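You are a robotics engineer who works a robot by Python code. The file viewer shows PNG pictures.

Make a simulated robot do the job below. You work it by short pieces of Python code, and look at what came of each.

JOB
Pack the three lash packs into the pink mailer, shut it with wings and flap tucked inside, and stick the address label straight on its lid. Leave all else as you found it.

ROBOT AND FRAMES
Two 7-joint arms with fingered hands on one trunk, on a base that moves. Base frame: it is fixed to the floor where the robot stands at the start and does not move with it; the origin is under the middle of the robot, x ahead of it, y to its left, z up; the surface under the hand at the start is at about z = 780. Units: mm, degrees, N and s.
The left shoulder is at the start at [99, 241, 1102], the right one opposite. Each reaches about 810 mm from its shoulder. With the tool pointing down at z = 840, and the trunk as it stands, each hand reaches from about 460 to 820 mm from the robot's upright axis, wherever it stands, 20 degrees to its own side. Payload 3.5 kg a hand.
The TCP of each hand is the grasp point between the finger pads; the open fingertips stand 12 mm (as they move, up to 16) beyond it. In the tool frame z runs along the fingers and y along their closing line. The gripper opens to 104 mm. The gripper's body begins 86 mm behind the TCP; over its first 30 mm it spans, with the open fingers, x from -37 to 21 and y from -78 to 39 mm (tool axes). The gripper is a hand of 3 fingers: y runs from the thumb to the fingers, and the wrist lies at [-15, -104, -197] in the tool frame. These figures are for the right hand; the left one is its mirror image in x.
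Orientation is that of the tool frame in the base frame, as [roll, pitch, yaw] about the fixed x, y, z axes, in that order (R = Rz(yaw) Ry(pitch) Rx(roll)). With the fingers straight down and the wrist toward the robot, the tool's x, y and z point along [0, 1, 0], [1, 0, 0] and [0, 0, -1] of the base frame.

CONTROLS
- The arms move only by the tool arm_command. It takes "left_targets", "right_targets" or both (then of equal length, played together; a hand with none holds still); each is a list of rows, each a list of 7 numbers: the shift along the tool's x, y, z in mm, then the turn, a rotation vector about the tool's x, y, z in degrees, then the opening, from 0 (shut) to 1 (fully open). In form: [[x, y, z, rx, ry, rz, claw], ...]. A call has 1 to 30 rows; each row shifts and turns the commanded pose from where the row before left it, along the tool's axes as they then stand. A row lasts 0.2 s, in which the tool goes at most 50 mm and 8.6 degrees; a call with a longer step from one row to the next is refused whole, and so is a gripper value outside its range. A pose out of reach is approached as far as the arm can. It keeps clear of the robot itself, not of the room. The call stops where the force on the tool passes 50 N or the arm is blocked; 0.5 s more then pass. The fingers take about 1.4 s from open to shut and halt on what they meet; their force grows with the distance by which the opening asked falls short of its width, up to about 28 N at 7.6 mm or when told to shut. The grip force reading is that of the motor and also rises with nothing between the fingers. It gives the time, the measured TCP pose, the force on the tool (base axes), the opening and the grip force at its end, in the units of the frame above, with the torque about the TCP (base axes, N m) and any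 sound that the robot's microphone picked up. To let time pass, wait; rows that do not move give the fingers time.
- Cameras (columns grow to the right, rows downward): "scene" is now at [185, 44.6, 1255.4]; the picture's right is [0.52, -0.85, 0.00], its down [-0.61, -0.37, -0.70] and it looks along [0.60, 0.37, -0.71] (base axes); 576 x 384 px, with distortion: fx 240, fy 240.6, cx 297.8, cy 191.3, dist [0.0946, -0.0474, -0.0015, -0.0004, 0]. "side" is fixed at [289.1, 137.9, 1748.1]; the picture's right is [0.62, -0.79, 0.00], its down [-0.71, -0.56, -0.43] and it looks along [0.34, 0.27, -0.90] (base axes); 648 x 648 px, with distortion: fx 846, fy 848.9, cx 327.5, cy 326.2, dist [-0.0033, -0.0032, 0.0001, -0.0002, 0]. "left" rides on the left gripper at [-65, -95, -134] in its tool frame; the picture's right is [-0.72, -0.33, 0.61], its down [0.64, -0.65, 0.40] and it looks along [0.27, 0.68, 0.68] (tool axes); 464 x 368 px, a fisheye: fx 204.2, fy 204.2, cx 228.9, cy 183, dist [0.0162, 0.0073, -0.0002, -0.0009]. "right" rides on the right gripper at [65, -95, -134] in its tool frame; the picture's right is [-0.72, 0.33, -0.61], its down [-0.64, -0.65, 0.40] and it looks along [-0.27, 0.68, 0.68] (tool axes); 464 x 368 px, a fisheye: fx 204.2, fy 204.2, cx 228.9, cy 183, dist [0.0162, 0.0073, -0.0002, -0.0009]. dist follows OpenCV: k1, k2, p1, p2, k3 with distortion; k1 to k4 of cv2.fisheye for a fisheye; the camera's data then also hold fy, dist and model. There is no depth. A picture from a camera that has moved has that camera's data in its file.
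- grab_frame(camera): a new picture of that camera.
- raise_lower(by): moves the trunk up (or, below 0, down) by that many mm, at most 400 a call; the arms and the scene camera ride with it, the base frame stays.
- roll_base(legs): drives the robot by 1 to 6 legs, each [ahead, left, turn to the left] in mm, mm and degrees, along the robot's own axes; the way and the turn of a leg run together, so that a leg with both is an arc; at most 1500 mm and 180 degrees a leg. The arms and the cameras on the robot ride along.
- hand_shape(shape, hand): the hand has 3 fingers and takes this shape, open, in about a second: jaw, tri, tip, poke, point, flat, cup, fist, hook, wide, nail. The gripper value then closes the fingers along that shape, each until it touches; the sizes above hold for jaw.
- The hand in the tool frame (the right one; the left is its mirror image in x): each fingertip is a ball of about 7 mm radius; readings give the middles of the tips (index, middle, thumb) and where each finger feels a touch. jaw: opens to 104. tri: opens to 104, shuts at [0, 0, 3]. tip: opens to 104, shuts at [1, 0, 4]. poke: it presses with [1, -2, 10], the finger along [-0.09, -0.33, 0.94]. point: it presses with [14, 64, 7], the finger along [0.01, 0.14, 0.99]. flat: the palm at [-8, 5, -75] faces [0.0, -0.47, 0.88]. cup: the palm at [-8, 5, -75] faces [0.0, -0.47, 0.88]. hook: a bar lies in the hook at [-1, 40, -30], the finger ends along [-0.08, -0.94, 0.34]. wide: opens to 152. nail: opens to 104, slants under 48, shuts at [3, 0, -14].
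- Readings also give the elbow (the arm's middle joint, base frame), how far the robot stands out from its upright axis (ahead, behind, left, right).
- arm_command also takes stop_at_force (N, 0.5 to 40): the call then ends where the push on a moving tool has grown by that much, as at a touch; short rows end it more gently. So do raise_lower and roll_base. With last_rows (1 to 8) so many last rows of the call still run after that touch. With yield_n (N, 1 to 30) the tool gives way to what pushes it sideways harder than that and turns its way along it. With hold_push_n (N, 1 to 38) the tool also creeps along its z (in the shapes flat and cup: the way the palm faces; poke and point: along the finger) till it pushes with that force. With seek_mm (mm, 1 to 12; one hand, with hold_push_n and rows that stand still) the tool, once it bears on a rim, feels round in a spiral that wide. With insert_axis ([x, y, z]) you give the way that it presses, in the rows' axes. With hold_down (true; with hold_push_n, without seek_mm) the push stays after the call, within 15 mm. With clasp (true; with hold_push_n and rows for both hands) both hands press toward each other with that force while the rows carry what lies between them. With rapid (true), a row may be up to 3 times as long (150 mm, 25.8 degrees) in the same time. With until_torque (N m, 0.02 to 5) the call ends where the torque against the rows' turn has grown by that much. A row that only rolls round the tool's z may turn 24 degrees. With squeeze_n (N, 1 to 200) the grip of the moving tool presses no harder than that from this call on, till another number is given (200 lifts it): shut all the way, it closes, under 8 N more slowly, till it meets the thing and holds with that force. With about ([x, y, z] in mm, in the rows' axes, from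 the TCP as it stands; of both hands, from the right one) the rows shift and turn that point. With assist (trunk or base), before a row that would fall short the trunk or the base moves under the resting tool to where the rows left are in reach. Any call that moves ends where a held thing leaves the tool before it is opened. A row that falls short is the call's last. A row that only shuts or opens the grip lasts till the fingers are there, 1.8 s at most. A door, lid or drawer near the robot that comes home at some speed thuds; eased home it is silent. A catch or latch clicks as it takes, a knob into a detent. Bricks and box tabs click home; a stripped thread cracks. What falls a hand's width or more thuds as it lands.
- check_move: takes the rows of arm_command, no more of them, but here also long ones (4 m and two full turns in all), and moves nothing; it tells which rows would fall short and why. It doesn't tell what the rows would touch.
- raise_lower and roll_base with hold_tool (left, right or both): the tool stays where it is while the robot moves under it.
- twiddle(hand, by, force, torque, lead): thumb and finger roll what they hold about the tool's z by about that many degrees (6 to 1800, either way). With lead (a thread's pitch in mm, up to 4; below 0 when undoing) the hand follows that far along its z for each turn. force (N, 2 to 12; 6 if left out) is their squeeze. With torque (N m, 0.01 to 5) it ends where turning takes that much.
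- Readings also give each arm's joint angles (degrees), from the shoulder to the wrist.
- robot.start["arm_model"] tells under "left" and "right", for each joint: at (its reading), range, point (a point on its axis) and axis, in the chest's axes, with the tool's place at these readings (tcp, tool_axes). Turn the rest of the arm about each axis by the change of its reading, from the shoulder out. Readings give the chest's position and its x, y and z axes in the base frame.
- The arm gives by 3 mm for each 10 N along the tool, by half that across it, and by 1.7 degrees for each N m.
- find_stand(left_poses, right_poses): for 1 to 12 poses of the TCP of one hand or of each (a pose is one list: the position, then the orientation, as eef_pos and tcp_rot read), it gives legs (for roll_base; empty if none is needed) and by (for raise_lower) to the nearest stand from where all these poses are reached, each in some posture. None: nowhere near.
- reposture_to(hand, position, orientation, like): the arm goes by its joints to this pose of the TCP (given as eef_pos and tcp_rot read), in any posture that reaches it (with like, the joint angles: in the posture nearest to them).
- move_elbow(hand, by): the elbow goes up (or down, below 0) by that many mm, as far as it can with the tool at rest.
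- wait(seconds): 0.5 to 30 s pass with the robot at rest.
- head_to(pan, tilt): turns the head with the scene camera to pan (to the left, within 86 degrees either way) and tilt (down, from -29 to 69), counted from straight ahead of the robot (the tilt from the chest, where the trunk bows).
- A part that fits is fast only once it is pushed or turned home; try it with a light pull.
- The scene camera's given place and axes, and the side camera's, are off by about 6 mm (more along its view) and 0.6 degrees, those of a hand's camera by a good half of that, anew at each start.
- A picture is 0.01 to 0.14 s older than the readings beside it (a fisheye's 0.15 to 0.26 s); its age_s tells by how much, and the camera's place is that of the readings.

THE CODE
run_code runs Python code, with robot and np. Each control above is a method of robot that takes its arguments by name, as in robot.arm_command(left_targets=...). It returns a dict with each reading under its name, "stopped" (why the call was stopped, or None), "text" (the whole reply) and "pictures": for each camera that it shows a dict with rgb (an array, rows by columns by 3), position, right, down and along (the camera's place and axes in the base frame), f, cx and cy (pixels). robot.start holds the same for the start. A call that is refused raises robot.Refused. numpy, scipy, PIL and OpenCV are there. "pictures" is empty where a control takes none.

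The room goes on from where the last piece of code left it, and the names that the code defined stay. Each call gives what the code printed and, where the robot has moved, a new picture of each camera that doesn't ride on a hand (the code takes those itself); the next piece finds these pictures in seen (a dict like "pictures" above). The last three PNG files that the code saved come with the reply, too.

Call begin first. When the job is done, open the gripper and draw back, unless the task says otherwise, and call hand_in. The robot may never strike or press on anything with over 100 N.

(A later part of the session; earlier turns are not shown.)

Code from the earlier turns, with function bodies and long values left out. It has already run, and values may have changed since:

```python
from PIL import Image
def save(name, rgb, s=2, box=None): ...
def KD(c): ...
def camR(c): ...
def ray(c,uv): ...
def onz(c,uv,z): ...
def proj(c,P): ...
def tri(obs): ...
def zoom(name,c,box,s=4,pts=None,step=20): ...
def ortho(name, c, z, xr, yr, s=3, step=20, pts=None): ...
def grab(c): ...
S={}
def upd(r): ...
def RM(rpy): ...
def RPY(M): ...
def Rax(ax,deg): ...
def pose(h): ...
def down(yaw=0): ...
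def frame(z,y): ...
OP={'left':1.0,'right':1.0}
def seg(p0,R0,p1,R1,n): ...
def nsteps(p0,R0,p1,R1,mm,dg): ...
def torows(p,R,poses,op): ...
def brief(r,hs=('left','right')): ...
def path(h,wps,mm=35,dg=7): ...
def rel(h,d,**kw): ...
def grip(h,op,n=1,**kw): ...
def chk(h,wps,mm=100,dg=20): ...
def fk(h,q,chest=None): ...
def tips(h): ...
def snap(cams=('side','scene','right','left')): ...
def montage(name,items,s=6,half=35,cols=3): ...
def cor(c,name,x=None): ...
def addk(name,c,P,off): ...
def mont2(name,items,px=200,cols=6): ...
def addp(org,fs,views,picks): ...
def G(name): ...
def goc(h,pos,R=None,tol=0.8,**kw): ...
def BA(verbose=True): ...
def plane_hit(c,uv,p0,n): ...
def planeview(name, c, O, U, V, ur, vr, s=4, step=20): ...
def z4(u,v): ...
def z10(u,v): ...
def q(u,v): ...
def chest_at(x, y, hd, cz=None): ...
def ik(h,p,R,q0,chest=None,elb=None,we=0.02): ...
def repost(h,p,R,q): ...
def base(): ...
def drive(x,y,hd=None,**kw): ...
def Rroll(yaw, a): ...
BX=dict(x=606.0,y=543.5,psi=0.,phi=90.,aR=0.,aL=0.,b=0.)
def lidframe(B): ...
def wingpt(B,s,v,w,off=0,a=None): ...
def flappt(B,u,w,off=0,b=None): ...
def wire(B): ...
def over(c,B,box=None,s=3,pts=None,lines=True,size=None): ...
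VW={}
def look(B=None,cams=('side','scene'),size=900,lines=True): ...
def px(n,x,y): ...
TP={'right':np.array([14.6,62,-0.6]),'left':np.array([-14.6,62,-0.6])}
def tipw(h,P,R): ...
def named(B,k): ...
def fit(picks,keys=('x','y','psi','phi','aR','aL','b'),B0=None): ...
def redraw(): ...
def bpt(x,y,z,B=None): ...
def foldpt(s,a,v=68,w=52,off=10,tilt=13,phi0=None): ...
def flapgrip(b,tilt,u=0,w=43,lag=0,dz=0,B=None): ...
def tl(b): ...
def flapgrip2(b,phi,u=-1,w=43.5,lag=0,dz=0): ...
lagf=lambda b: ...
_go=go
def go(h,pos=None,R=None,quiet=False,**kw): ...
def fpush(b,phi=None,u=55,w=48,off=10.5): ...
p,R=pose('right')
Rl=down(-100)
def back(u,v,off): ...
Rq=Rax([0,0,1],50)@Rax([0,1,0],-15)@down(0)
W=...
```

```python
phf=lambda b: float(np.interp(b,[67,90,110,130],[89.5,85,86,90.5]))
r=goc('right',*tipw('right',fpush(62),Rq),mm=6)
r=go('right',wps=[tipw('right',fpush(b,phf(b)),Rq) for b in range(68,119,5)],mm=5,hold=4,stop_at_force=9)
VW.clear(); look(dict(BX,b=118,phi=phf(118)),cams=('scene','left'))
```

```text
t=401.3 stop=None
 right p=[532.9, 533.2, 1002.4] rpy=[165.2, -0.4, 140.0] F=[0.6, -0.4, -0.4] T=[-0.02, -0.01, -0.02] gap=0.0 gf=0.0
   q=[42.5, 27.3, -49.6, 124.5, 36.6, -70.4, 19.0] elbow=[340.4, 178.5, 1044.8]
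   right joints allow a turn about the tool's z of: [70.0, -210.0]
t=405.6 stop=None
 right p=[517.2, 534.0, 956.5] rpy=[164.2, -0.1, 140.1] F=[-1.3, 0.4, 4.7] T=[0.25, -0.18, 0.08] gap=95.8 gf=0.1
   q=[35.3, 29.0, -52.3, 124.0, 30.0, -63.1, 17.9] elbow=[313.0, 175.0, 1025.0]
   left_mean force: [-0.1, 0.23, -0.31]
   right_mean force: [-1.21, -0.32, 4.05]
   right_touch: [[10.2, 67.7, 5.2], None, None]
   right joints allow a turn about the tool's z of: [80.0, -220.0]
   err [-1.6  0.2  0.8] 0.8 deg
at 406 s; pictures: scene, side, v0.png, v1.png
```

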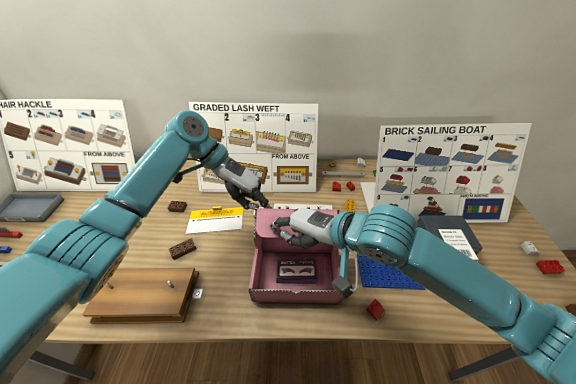

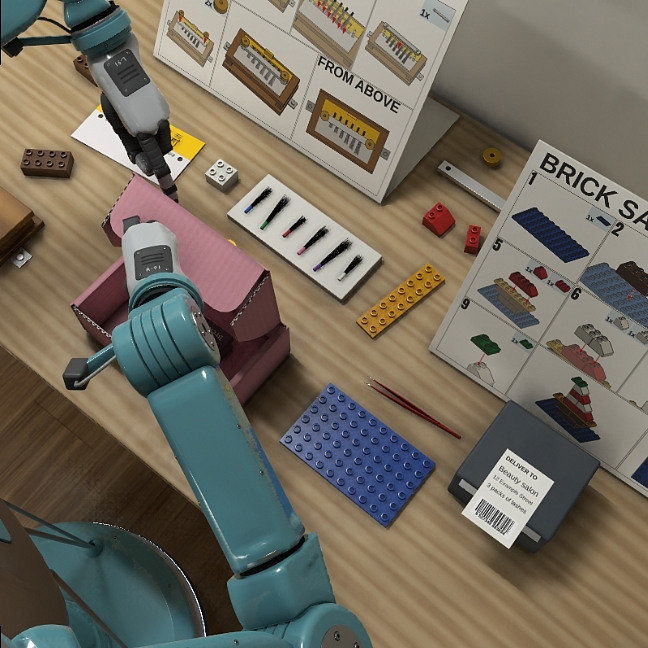

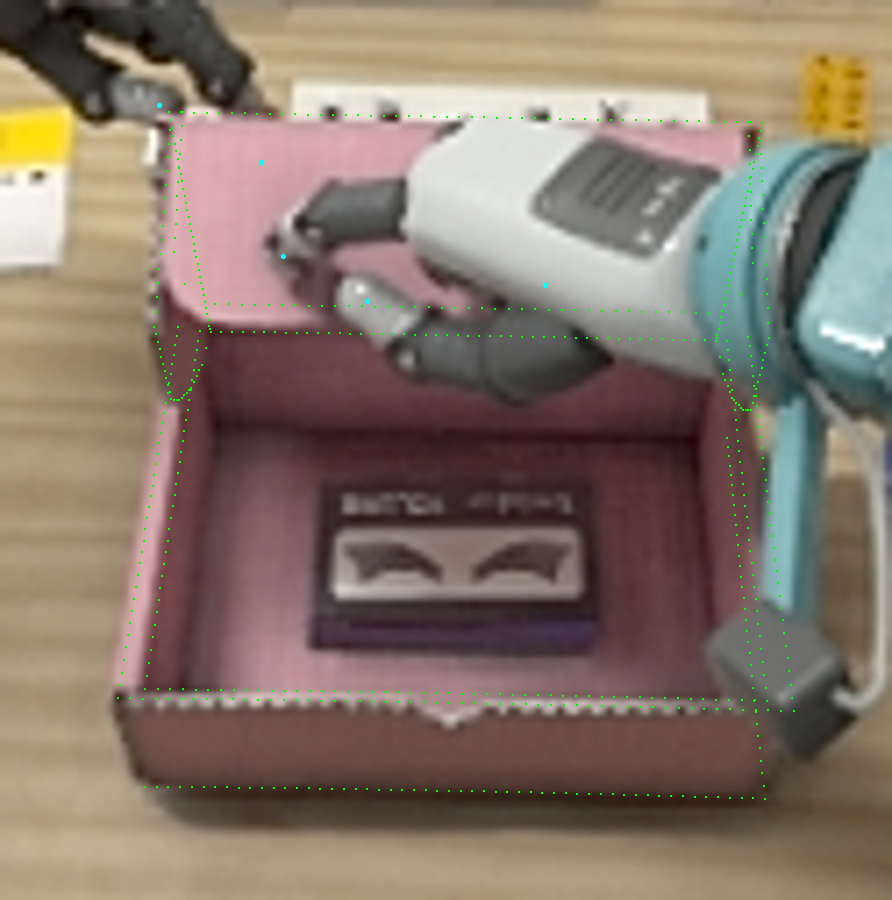

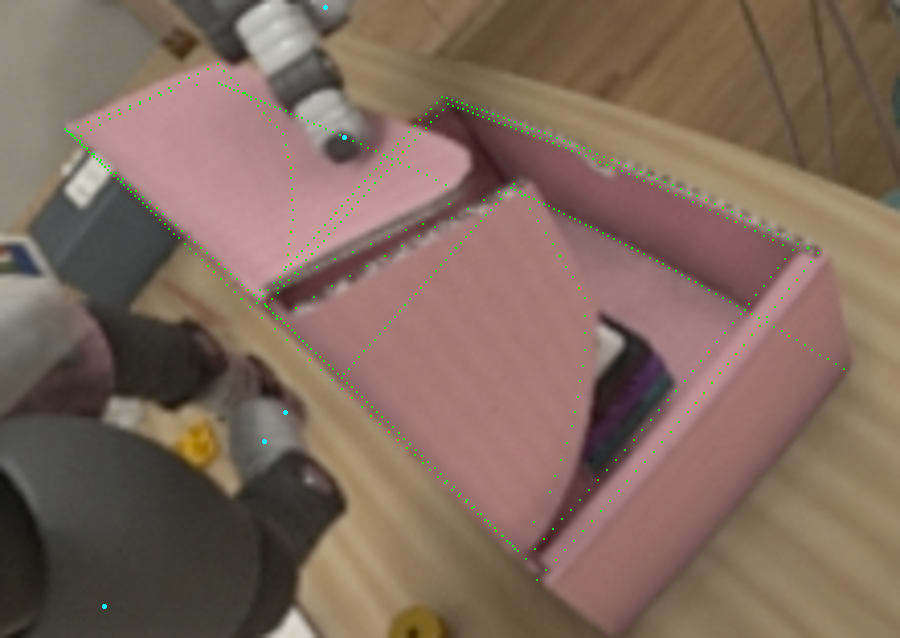

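```python
r=go('right',wps=[tipw('right',fpush(b,phf(b)),Rq) for b in (122,126,130,134,138,142,146)],mm=4,hold=5,stop_at_force=7)
print(tips('right')[0],fpush(146,90.5))
look(dict(BX,b=146,phi=90.5),cams=('left',)); Image.open('v0.png').save('held.png')
r=go('right',wps=[tipw('right',fpush(b,89.5),Rq) for b in (138,128,118,108,98,88,75)],mm=6,hold=5)
look(dict(BX,b=108),cams=('scene','left'))
```

```text
t=409.0 stop=None
 right p=[537.0, 534.0, 937.9] rpy=[164.2, 0.1, 140.2] F=[-4.5, 1.0, 5.8] T=[0.34, -0.27, 0.25] gap=95.8 gf=0.0
   q=[35.7, 28.4, -52.8, 118.2, 31.1, -58.7, 15.0] elbow=[313.6, 171.7, 1023.3]
   left_mean force: [2.03, 0.15, -0.33]
   left_touch: [[-20.5, 61.8, -17.7], None, None]
   right_mean force: [-3.14, 0.02, 6.09]
   right_touch: [[10.9, 68.7, 5.4], None, None]
   right joints allow a turn about the tool's z of: [80.0, -210.0]
   err [0.9 0.5 0.6] 0.8 deg
[563.9 588.7 955.4] [563.3 588.6 953.9]
t=412.9 stop=None
 right p=[529.3, 533.8, 991.5] rpy=[166.4, 0.4, 139.6] F=[-0.1, 0.0, -0.2] T=[0.03, 0.01, 0.01] gap=95.8 gf=0.1
   q=[41.3, 26.9, -50.6, 124.4, 34.5, -71.0, 19.0] elbow=[334.5, 180.5, 1039.9]
   left_mean force: [-0.1, 0.07, 0.17]
   right_mean force: [0.02, 0.22, 0.19]
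   right joints allow a turn about the tool's z of: [70.0, -210.0]
   err [ 3.6  0.2 -1.6] 1.5 deg
at 413 s; pictures: scene, side, held.png, v0.png, v1.png
```

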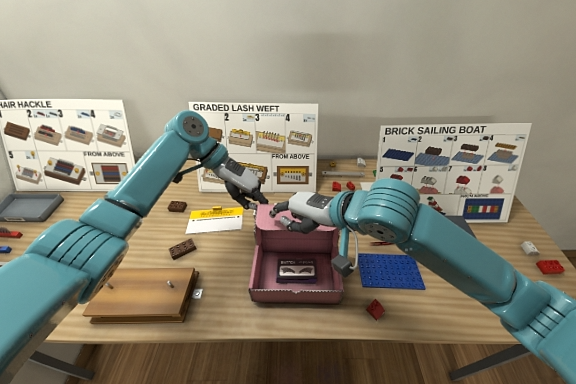

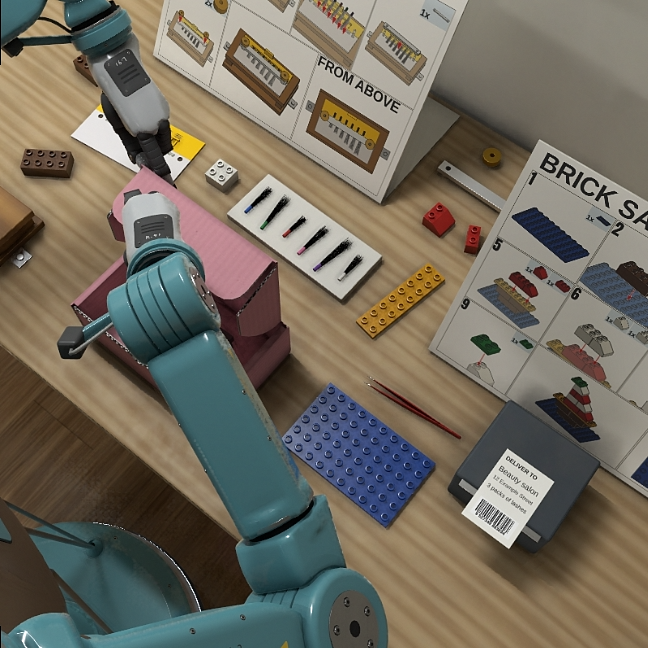

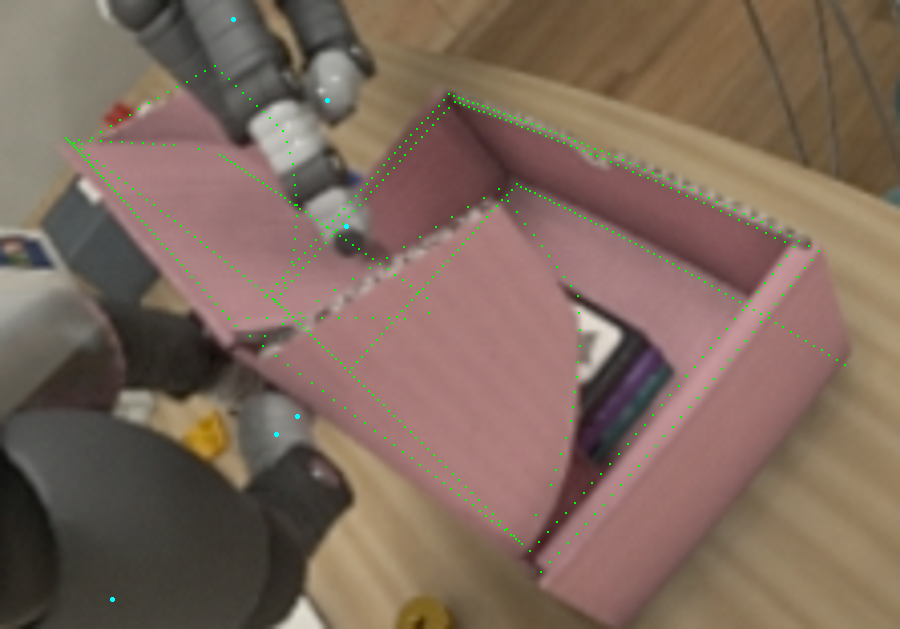

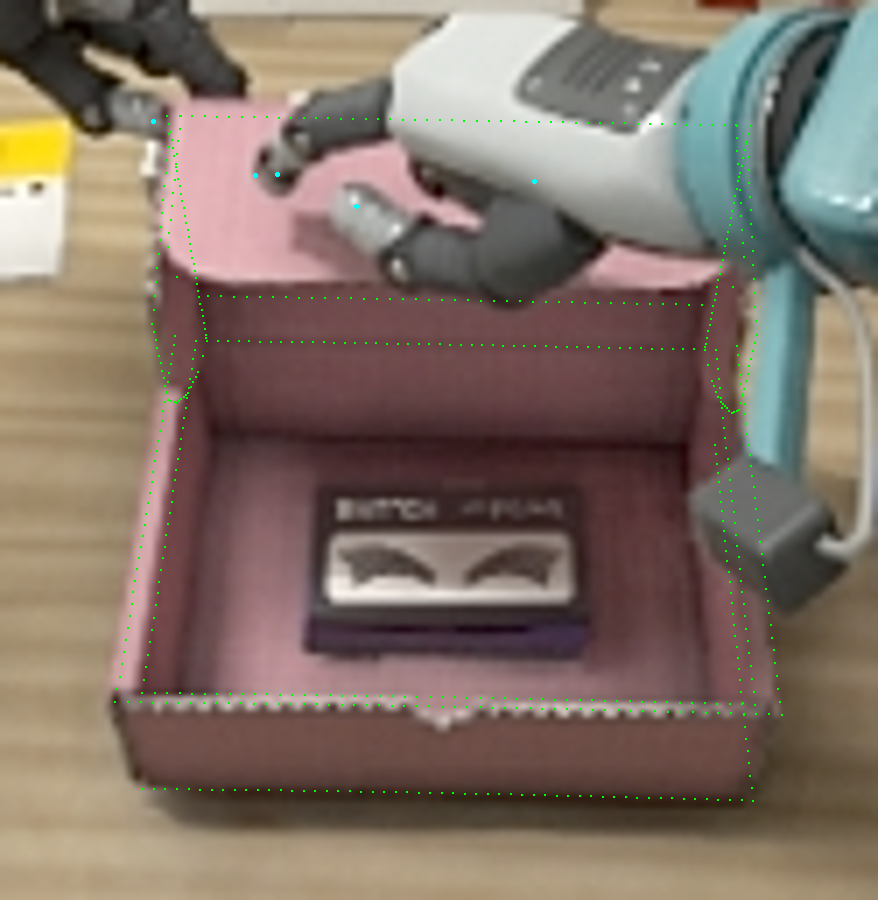

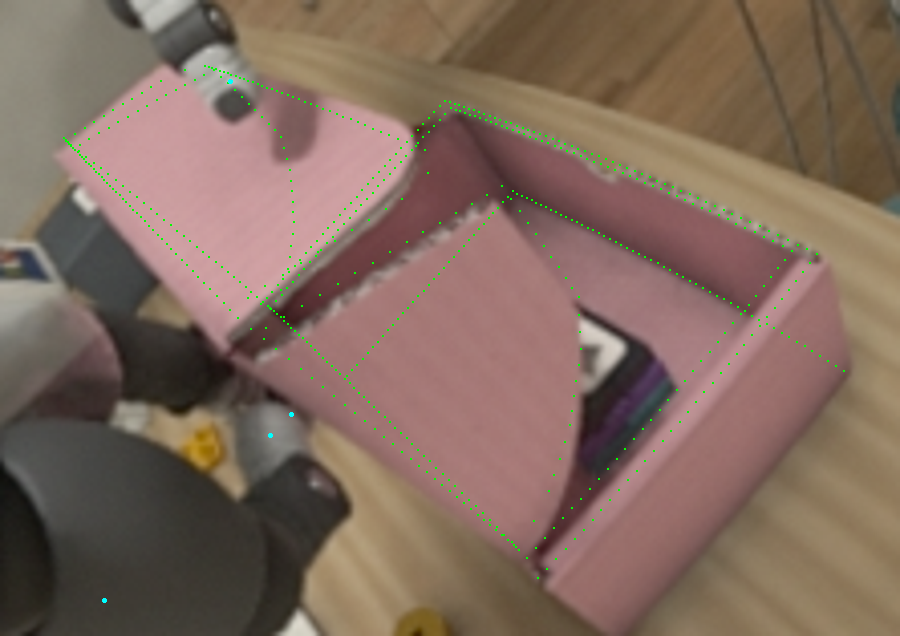

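```python
fit([('left','ltl',228,352),('left','wL1',500,205),('left','wL2',578,305),('left','fL',412,155),('left','ltr',58,153),('scene','ltl',160,103),('scene','fL',175,268),('scene','nl',112,692)],keys=('phi','b','aL'))
ph2=lambda b: float(np.interp(b,[100,120,135],[91,90,93.7]))
r=go('right',wps=[tipw('right',fpush(b,ph2(b)),Rq) for b in (92,100,108,116,124,130,136,140,144,148,152)],mm=5,hold=5,stop_at_force=12)
print(tips('right')[0],fpush(152,93.7))
look(dict(BX,b=152,phi=93.7),cams=('left',)); Image.open('v0.png').save('held.png')
r=go('right',wps=[tipw('right',fpush(b,92),Rq) for b in (144,134,124,114,104,90,75)],mm=6,hold=5)
look(dict(BX,b=112),cams=('scene','left'))
```

```text
{'x': 597, 'y': 533, 'psi': -1, 'phi': 91.6, 'aR': 90.5, 'aL': 86.1, 'b': 102.3} [4.2 1.6 1.  3.  1.3 1.3 1.7 1.5]
t=418.2 stop=None
 right p=[541.4, 534.6, 939.2] rpy=[163.6, -0.2, 140.8] F=[-7.3, -2.0, 9.3] T=[0.47, -0.4, 0.31] gap=95.8 gf=0.1
   q=[35.8, 28.4, -52.2, 117.2, 32.7, -57.3, 13.4] elbow=[314.2, 175.8, 1024.7]
   left_mean force: [4.71, 0.78, -0.86]
   left_touch: [[-20.0, 61.0, -17.2], None, None]
   right_mean force: [-6.38, -2.02, 7.69]
   right_touch: [[10.7, 69.5, 5.0], None, None]
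   right joints allow a turn about the tool's z of: [80.0, -210.0]
   err [-3.8  1.3  3.9] 1.6 deg
[567.7 589.4 957.4] [572.5 588.4 951.9]
t=422.1 stop=None
 right p=[535.2, 533.2, 988.8] rpy=[166.2, 0.0, 139.1] F=[-0.7, 0.5, -0.1] T=[0.0, 0.02, -0.03] gap=0.0 gf=0.0
   q=[41.3, 26.4, -50.1, 123.2, 34.7, -70.6, 18.6] elbow=[336.3, 185.8, 1039.9]
   left_mean force: [0.04, -0.12, -0.01]
   right_mean force: [-0.07, 0.01, 0.12]
   right joints allow a turn about the tool's z of: [70.0, -210.0]
   err [ 2.6 -0.3 -6.1] 1.5 deg
at 422 s; pictures: scene, side, held.png, v0.png, v1.png
```

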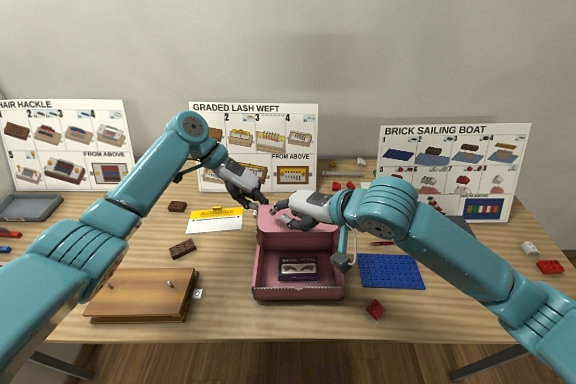

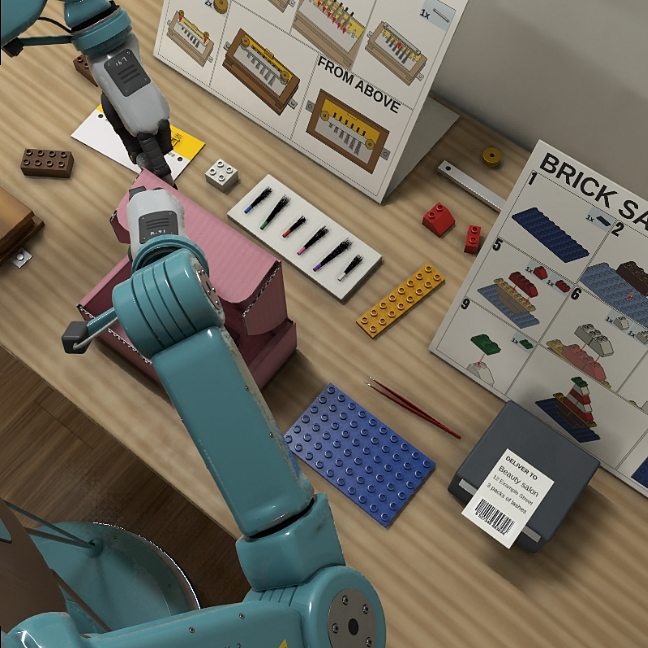

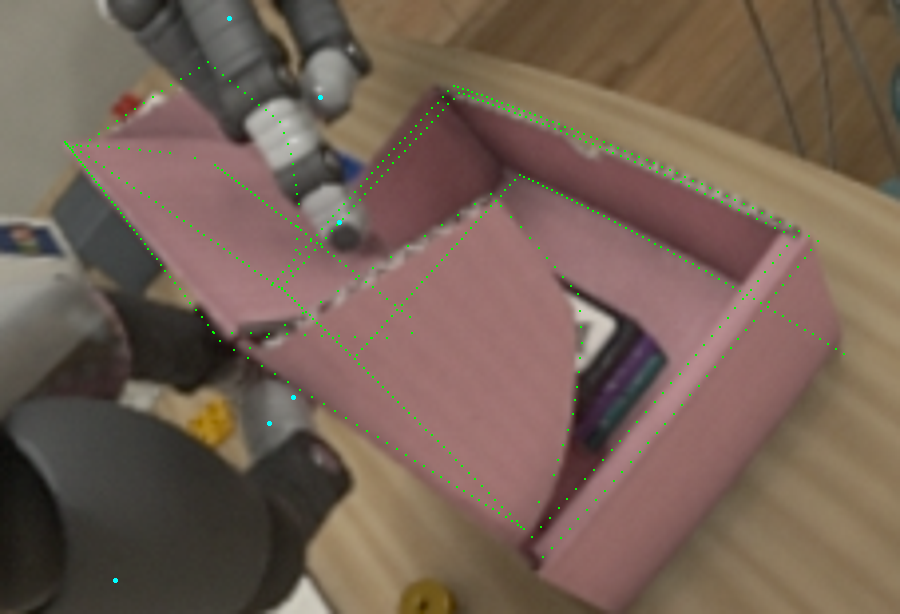

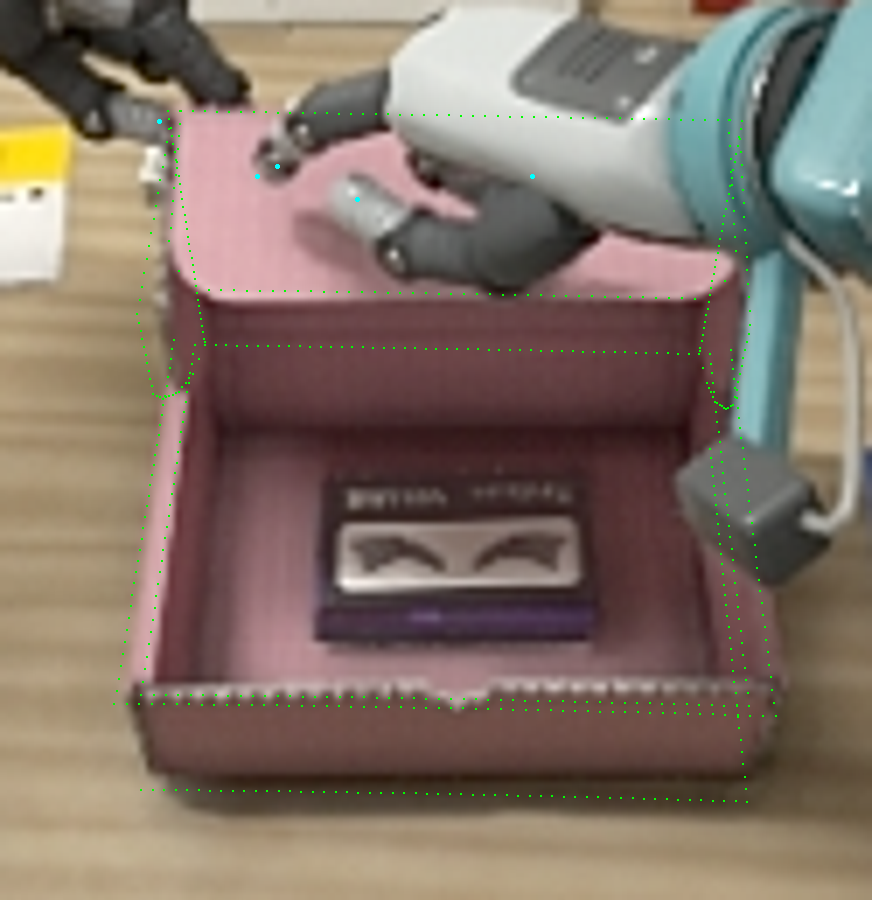

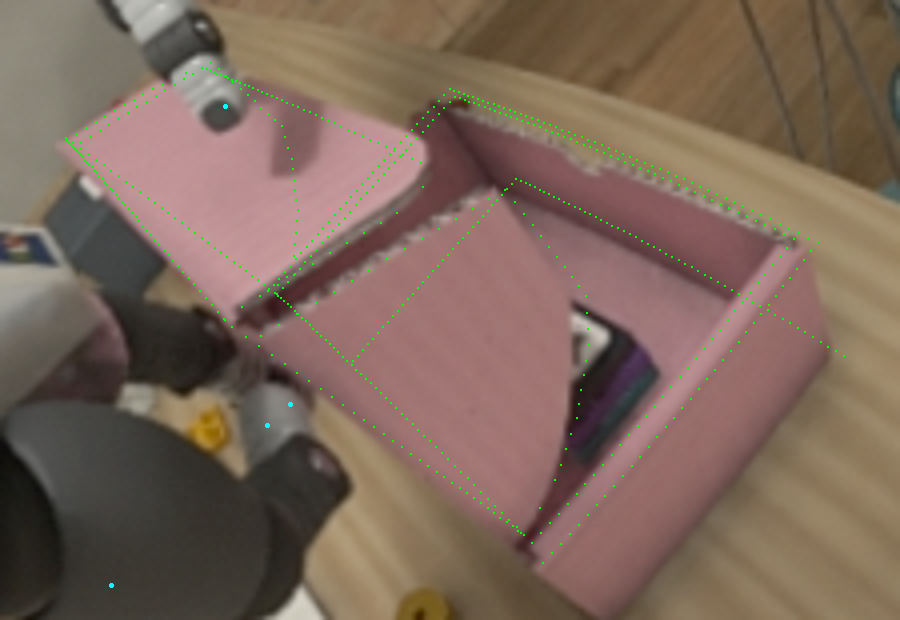

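```python
r=go('left',wps=[tipw('left',back(72,88,30),Rl),tipw('left',back(200,110,35),Rl),tipw('left',(600,760,960),down(-85))],mm=15)
r=go('right',wps=[tipw('right',(560,560,1040),Rq),tipw('right',(560,330,1020),down(70))],mm=20)
BX.update(x=603.5,y=529.5,psi=0.5,phi=89,b=107,aL=89,aR=89)
VW.clear(); look(cams=('side','scene','left'),size=1000)
```

```text
t=425.8 stop=None
 left p=[609.3, 822.1, 960.3] rpy=[179.9, -0.2, 4.8] F=[0.6, -0.4, -0.1] T=[-0.01, 0.04, -0.03] gap=0.2 gf=0.1
   q=[48.1, 36.8, -22.1, 76.4, 80.2, -96.3, -68.3] elbow=[344.1, 948.0, 1089.9]
   left joints allow a turn about the tool's z of: [110.0, -210.0]
   err [ 0.2 -0.9  0.9] 0.3 deg
t=429.2 stop=None
 right p=[552.4, 267.5, 1021.1] rpy=[-179.9, -0.3, 160.0] F=[0.1, 0.2, -1.1] T=[0.0, -0.02, 0.01] gap=0.0 gf=0.1
   q=[46.5, 58.8, -32.1, 105.6, 93.1, -78.7, -37.0] elbow=[291.2, 43.3, 1142.2]
   right joints allow a turn about the tool's z of: [180.0, -150.0]
   err [-0.1  0.8  1.7] 0.3 deg
at 429 s; pictures: scene, side, v0.png, v1.png, v2.png
```

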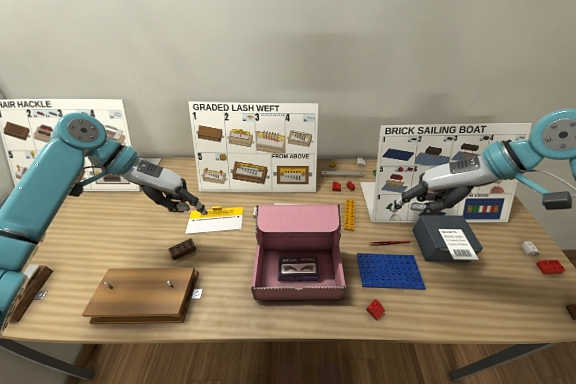

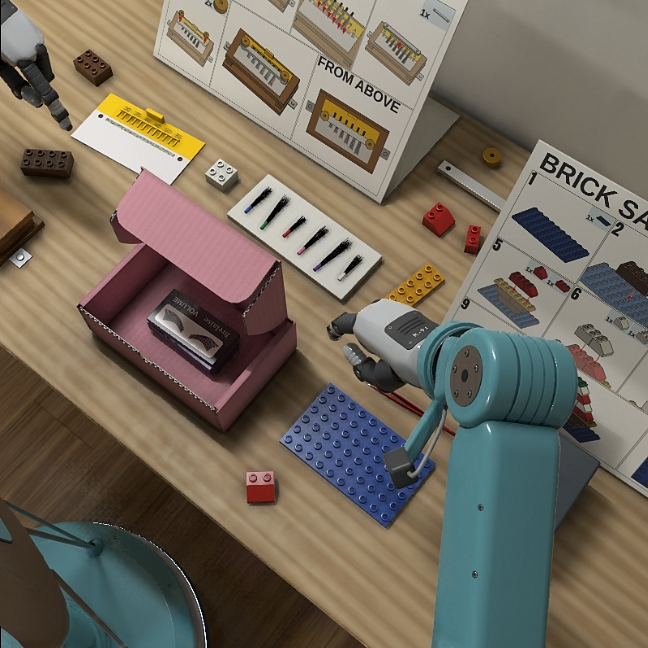

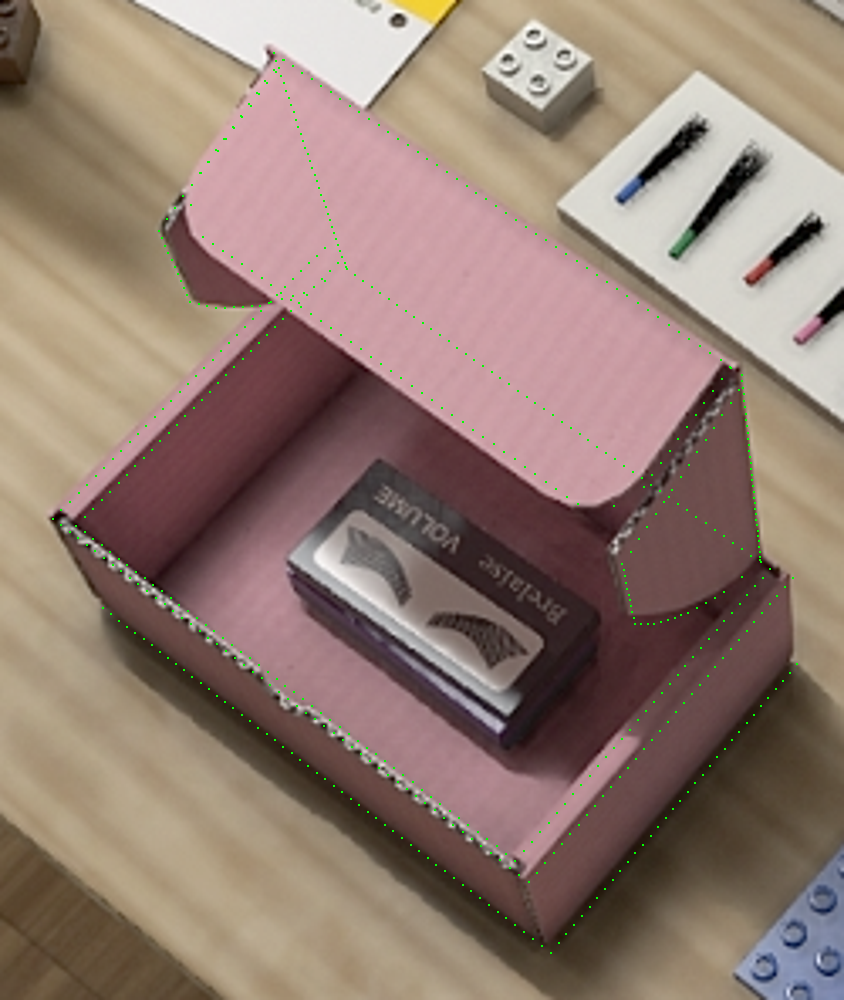

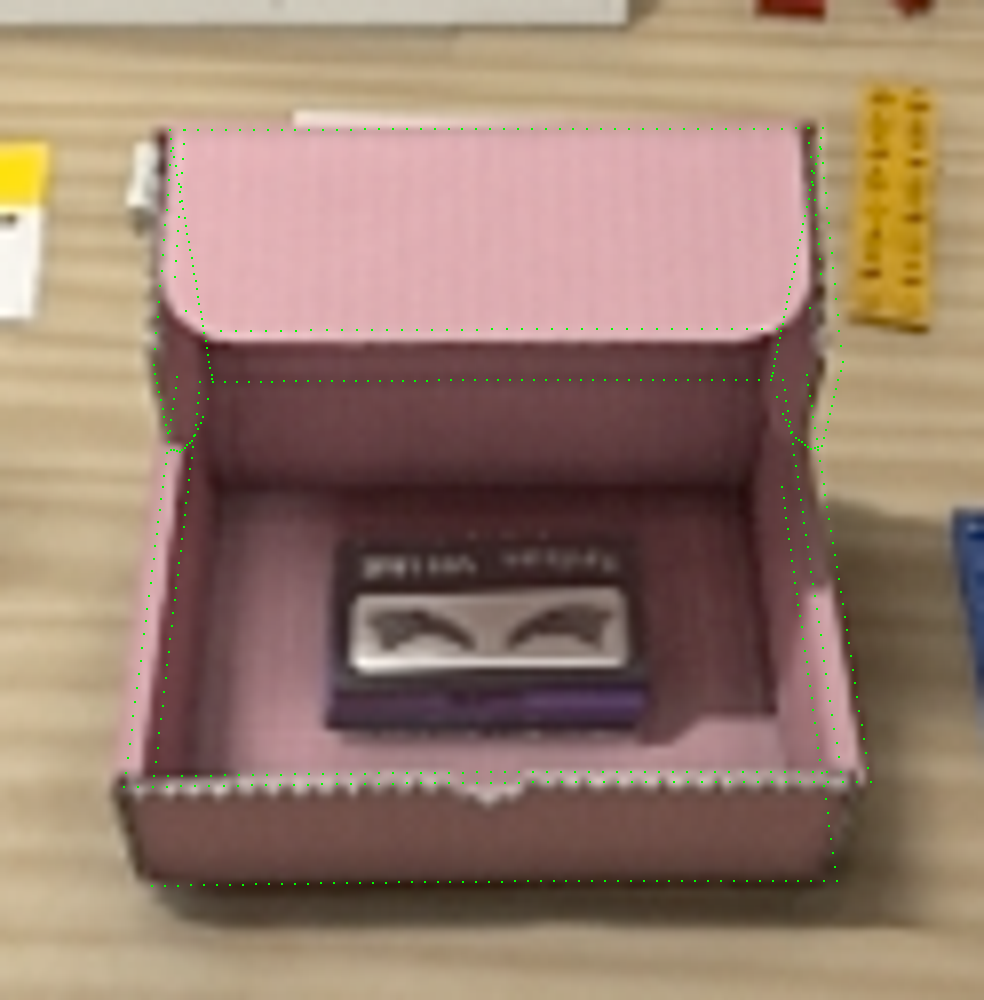

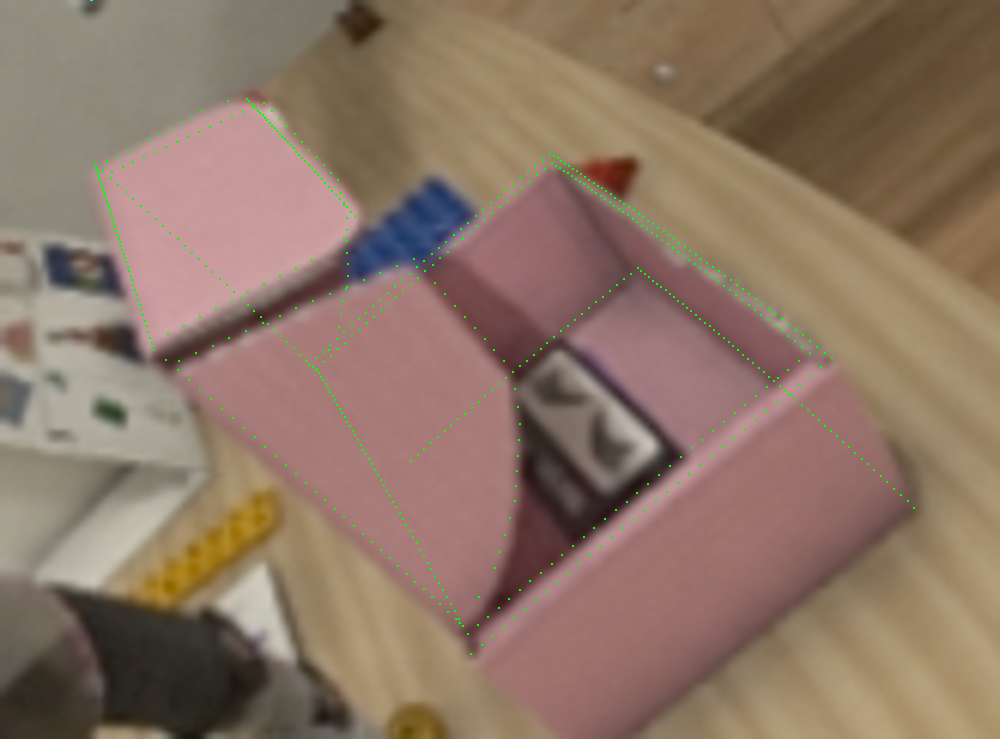

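```python
BX.update(x=603.5,y=530.7,psi=0.3,phi=89,b=107,aL=90,aR=90)
r=upd(robot.hand_shape(shape='jaw',hand='right')); OP['right']=1.0
def cage(phi,dv=0,dn=0,u=0):
    B=dict(BX,phi=phi); O,ev,n,ey,Rz=lidframe(B)
    th=O+ev*(138.9+dv)+n*(18.2+dn)+ey*u; fi=O+ev*(116+dv)+n*(-10.5+dn)+ey*u
    y=(fi-th)/np.linalg.norm(fi-th); z=np.cross(ey,y); R=frame(z,y)
    return (th+fi)/2-R@np.array([0,0,3.3]),R
print(cage(89))
W=[((600,420,1070),down(30)),cage(89,45,-4),cage(89,8,-3)]
chk('right',W+[cage(f) for f in (89,70,50,30,20)],mm=50,dg=10)
```

```text
(array([599.4, 530.7, 983.5]), array([[-0. ,  0.8, -0.6],
       [ 1. ,  0. , -0. ],
       [-0. , -0.6, -0.8]]))
right hand would fall short: row 18 (row 18: the arm would meet the robot's body; short by 23.0 mm and 10.0 degrees; the last pose is in reach with the trunk moved by 50.0 mm; with assist the robot looks for a place from which the rows are in reach)
right fingertips at the last pose, as now bent (base frame): [[532.0, 536.0, 926.0], [530.0, 519.0, 923.0], [432.0, 529.0, 865.0]]
at 430 s; pictures: scene, side
```

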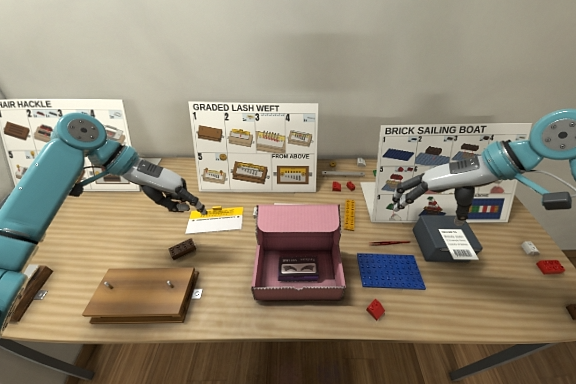

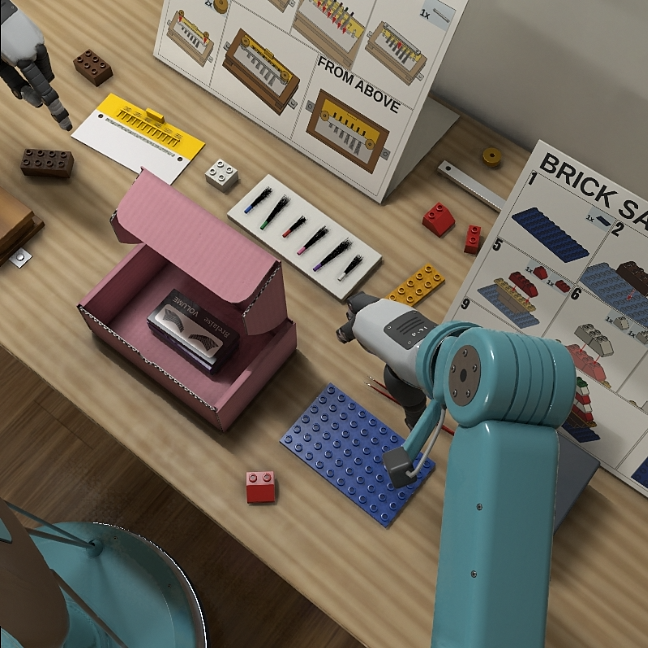

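```python
r=go('right',(540,230,1060),down(60),op=0.215,mm=20,quiet=True)
r=drive(75,610,0)
r=go('left',*tipw('left',(585,770,960),down(-80)),mm=20,quiet=True)
U=-15
W=[((600,420,1070),down(30)),cage(89,45,-4,U),cage(89,8,-3,U)]
chk('right',W+[cage(f,u=U) for f in (89,70,50,30,18)],mm=50,dg=10); print(S['right_fingertips'])
```

```text
base [ 72.5 607.    0.2] None [560.0, 240.0, 485.0, 588.0]
every row is in reach
right fingertips at the last pose, as now bent (base frame): [[497.0, 520.0, 899.0], [497.0, 503.0, 899.0], [466.0, 514.0, 879.0]]
[[6.1, 18.2, 3.7], [-11.6, 18.4, 4.3], [-0.3, -18.6, 3.5]]
at 436 s; pictures: scene, side
```

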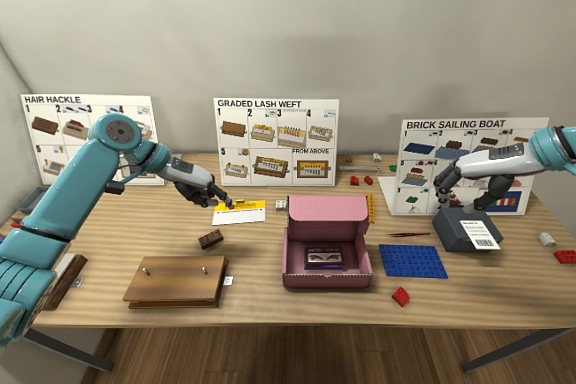

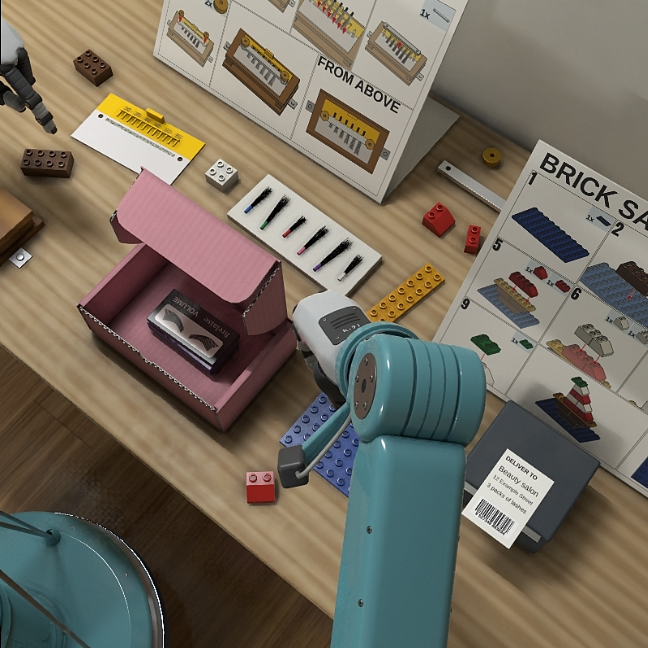

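```python
r=go('right',wps=W[:2],mm=20,dg=5)
r=goc('right',*cage(89,8,-2,U),mm=6)
r=go('right',*cage(89,-10,-1,U),mm=1.5,stop_at_force=5)
r=upd(robot.wait(seconds=0.6)); brief(r,('right',))
def lidco(P,B=None):
    O,ev,n,ey,Rz=lidframe(B or BX); q_=np.atleast_2d(P)-O; return np.stack([q_@ey,q_@ev,q_@n],1)
print(lidco(tips('right')))
VW.clear(); look(cams=('scene','left'))
```

```text
t=440.1 stop=None
 right p=[603.5, 515.7, 1030.7] rpy=[-142.5, 0.2, 90.2] F=[0.3, 0.5, 0.8] T=[-0.01, 0.0, 0.01] gap=23.1 gf=0.0
   q=[79.0, 9.5, -56.6, 59.6, 59.7, -107.1, 40.9] elbow=[420.3, 342.3, 1185.9]
   right joints allow a turn about the tool's z of: [50.0, -60.0]
   err [0.8 0.  2.2] 0.2 deg
t=442.5 stop=None
 right p=[601.3, 514.3, 993.2] rpy=[-142.4, 0.3, 90.4] F=[0.0, 0.6, -0.1] T=[0.0, -0.02, 0.04] gap=23.1 gf=0.1
   q=[79.1, 12.1, -66.0, 60.4, 66.1, -99.6, 42.9] elbow=[417.7, 331.6, 1178.7]
   right joints allow a turn about the tool's z of: [50.0, -60.0]
t=446.3 stop=stopped in row 14 (right hand): the force on the tool changed by as much as was asked; the commanded pose now lies on the row's line, as far along as the tool got
 right p=[600.7, 516.3, 976.2] rpy=[-142.3, -0.3, 90.4] F=[-0.7, -0.4, 3.1] T=[-0.02, 0.09, 0.01] gap=23.0 gf=0.0
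   q=[77.5, 11.7, -66.2, 59.4, 65.2, -97.8, 42.2] elbow=[418.0, 332.4, 1173.2]
   right_touch: [None, None, [-0.8, -14.6, 5.3]]
   right joints allow a turn about the tool's z of: [50.0, -60.0]
   stopped in row 14 (right hand): the force on the tool changed by as much as was asked; the commanded pose now lies on the row's line, as far along as the tool got
   err [0.  0.6 2.7] 0.3 deg
t=446.9 stop=None
 right p=[600.8, 516.1, 976.8] rpy=[-142.3, -0.3, 90.4] F=[-0.2, -0.6, 4.0] T=[-0.03, 0.09, -0.04] gap=22.6 gf=0.0
   q=[77.4, 11.9, -66.1, 59.5, 65.2, -97.8, 42.2] elbow=[416.9, 330.2, 1170.4]
   left_mean force: [-0.35, 0.12, -0.17]
   right_mean force: [-0.73, -0.34, 3.71]
   right_touch: [None, None, [0.0, -13.0, 4.8]]
[[ -8.4 109.1 -11.3]
 [-26.1 108.4 -11.1]
 [-14.6 132.7  17. ]]
at 447 s; pictures: scene, side, v0.png, v1.png
```

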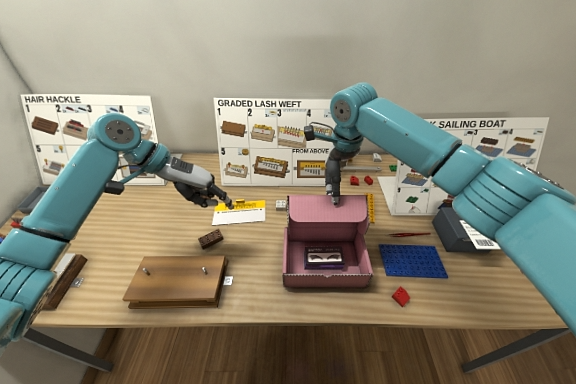

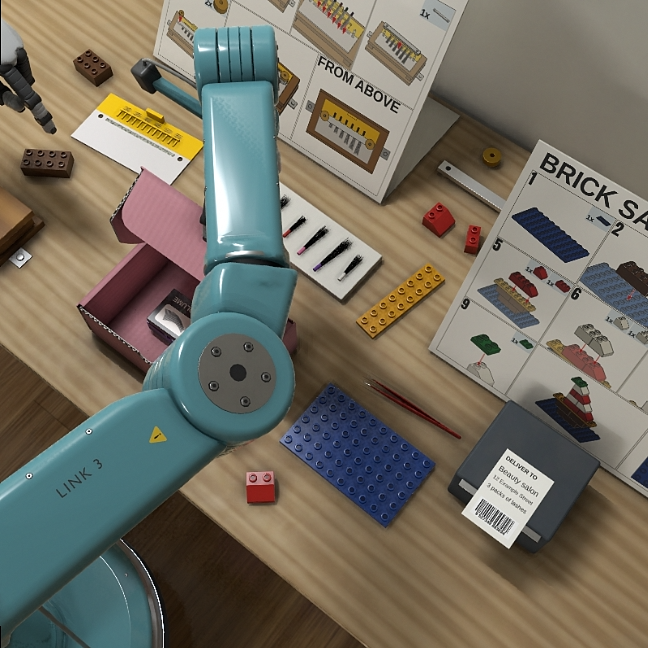

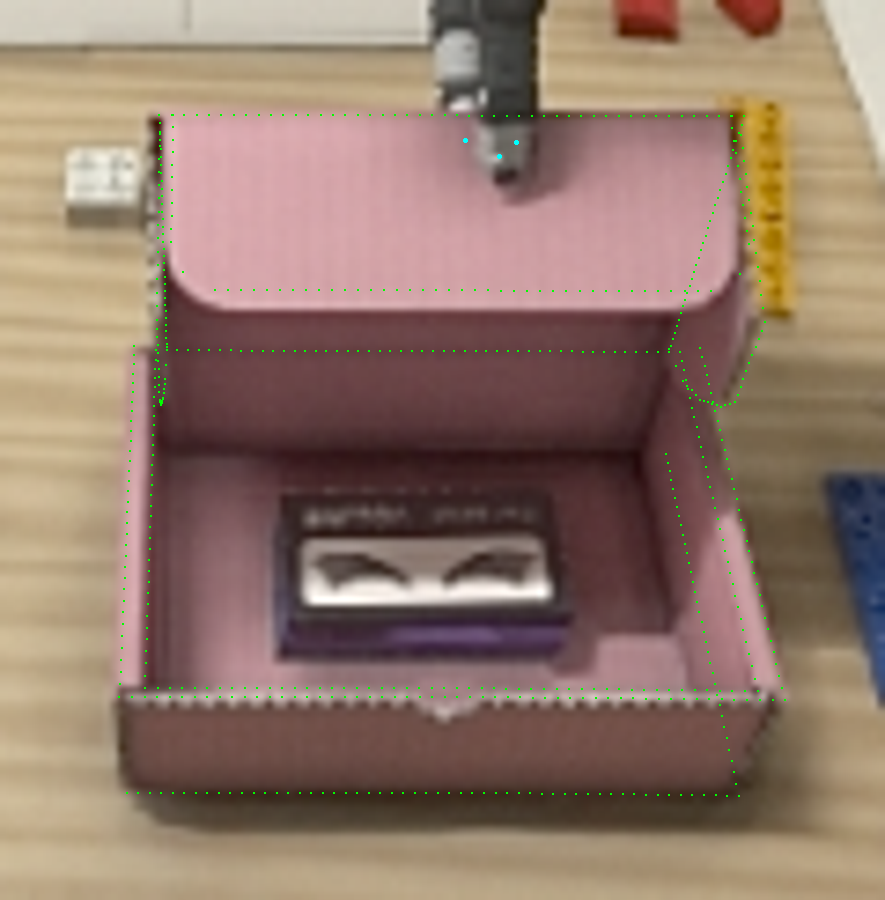

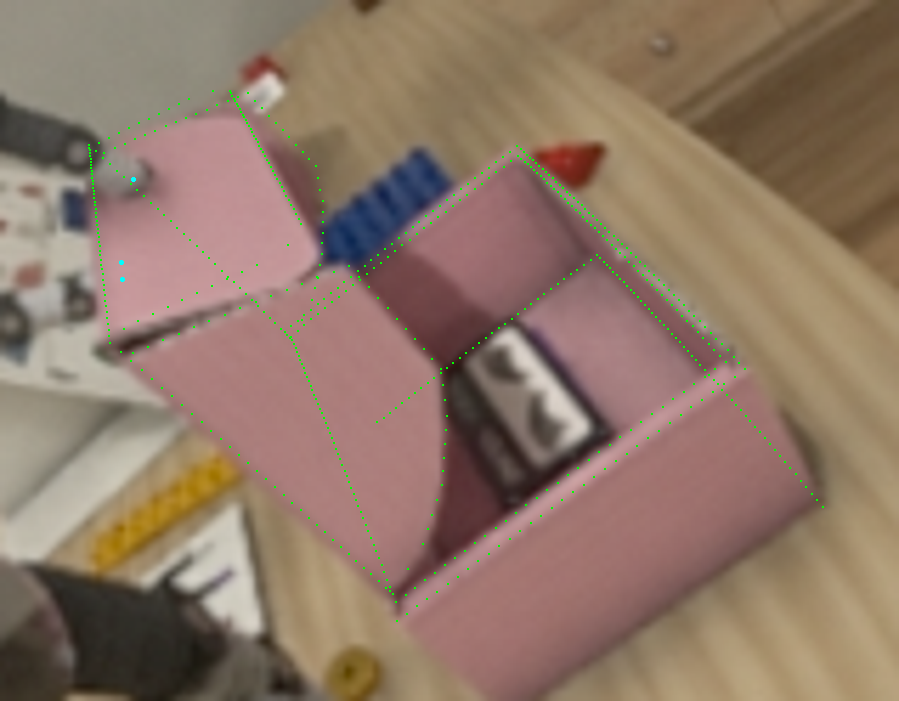

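```python
DV=-8.5
r=go('right',wps=[cage(f,DV,-1,U) for f in np.arange(87,73,-2.)],mm=5,dg=3,hold=4,stop_at_force=10)
if not r['stopped']: r=go('right',wps=[cage(f,DV,-1,U) for f in np.arange(72,61,-2.)],mm=5,dg=3,hold=4,stop_at_force=8)
look(dict(BX,phi=62,b=118),cams=('scene','left'))
```

```text
t=449.2 stop=None
 right p=[571.3, 516.0, 971.4] rpy=[-156.5, 0.2, 90.5] F=[1.1, -0.3, 2.4] T=[0.01, 0.04, 0.01] gap=22.2 gf=0.0
   q=[71.4, 22.8, -67.3, 89.5, 55.7, -94.8, 58.1] elbow=[393.9, 278.0, 1147.5]
   left_mean force: [0.22, -0.27, -0.14]
   right_mean force: [0.83, 0.31, 2.71]
   right_touch: [[6.6, 13.2, 7.3], [-13.6, 15.0, 9.6], [0.1, -14.7, 6.2]]
   right joints allow a turn about the tool's z of: [90.0, -100.0]
   err [-0.1  0.5  0.7] 0.3 deg
t=451.8 stop=None
 right p=[545.1, 515.2, 959.3] rpy=[-169.4, 0.0, 90.1] F=[0.8, 0.4, 2.9] T=[-0.07, -0.01, 0.01] gap=22.0 gf=0.0
   q=[66.2, 29.2, -70.5, 109.0, 42.1, -93.2, 69.8] elbow=[374.6, 247.2, 1126.5]
   left_mean force: [-0.01, 0.05, 0.0]
   right_mean force: [0.96, -0.19, 2.87]
   right_touch: [None, [-13.7, 15.4, 10.9], [0.3, -14.0, 5.1]]
   right joints allow a turn about the tool's z of: [130.0, -160.0]
   err [-0.7 -0.2 -1.1] 0.2 deg
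at 452 s; pictures: scene, side, v0.png, v1.png
```

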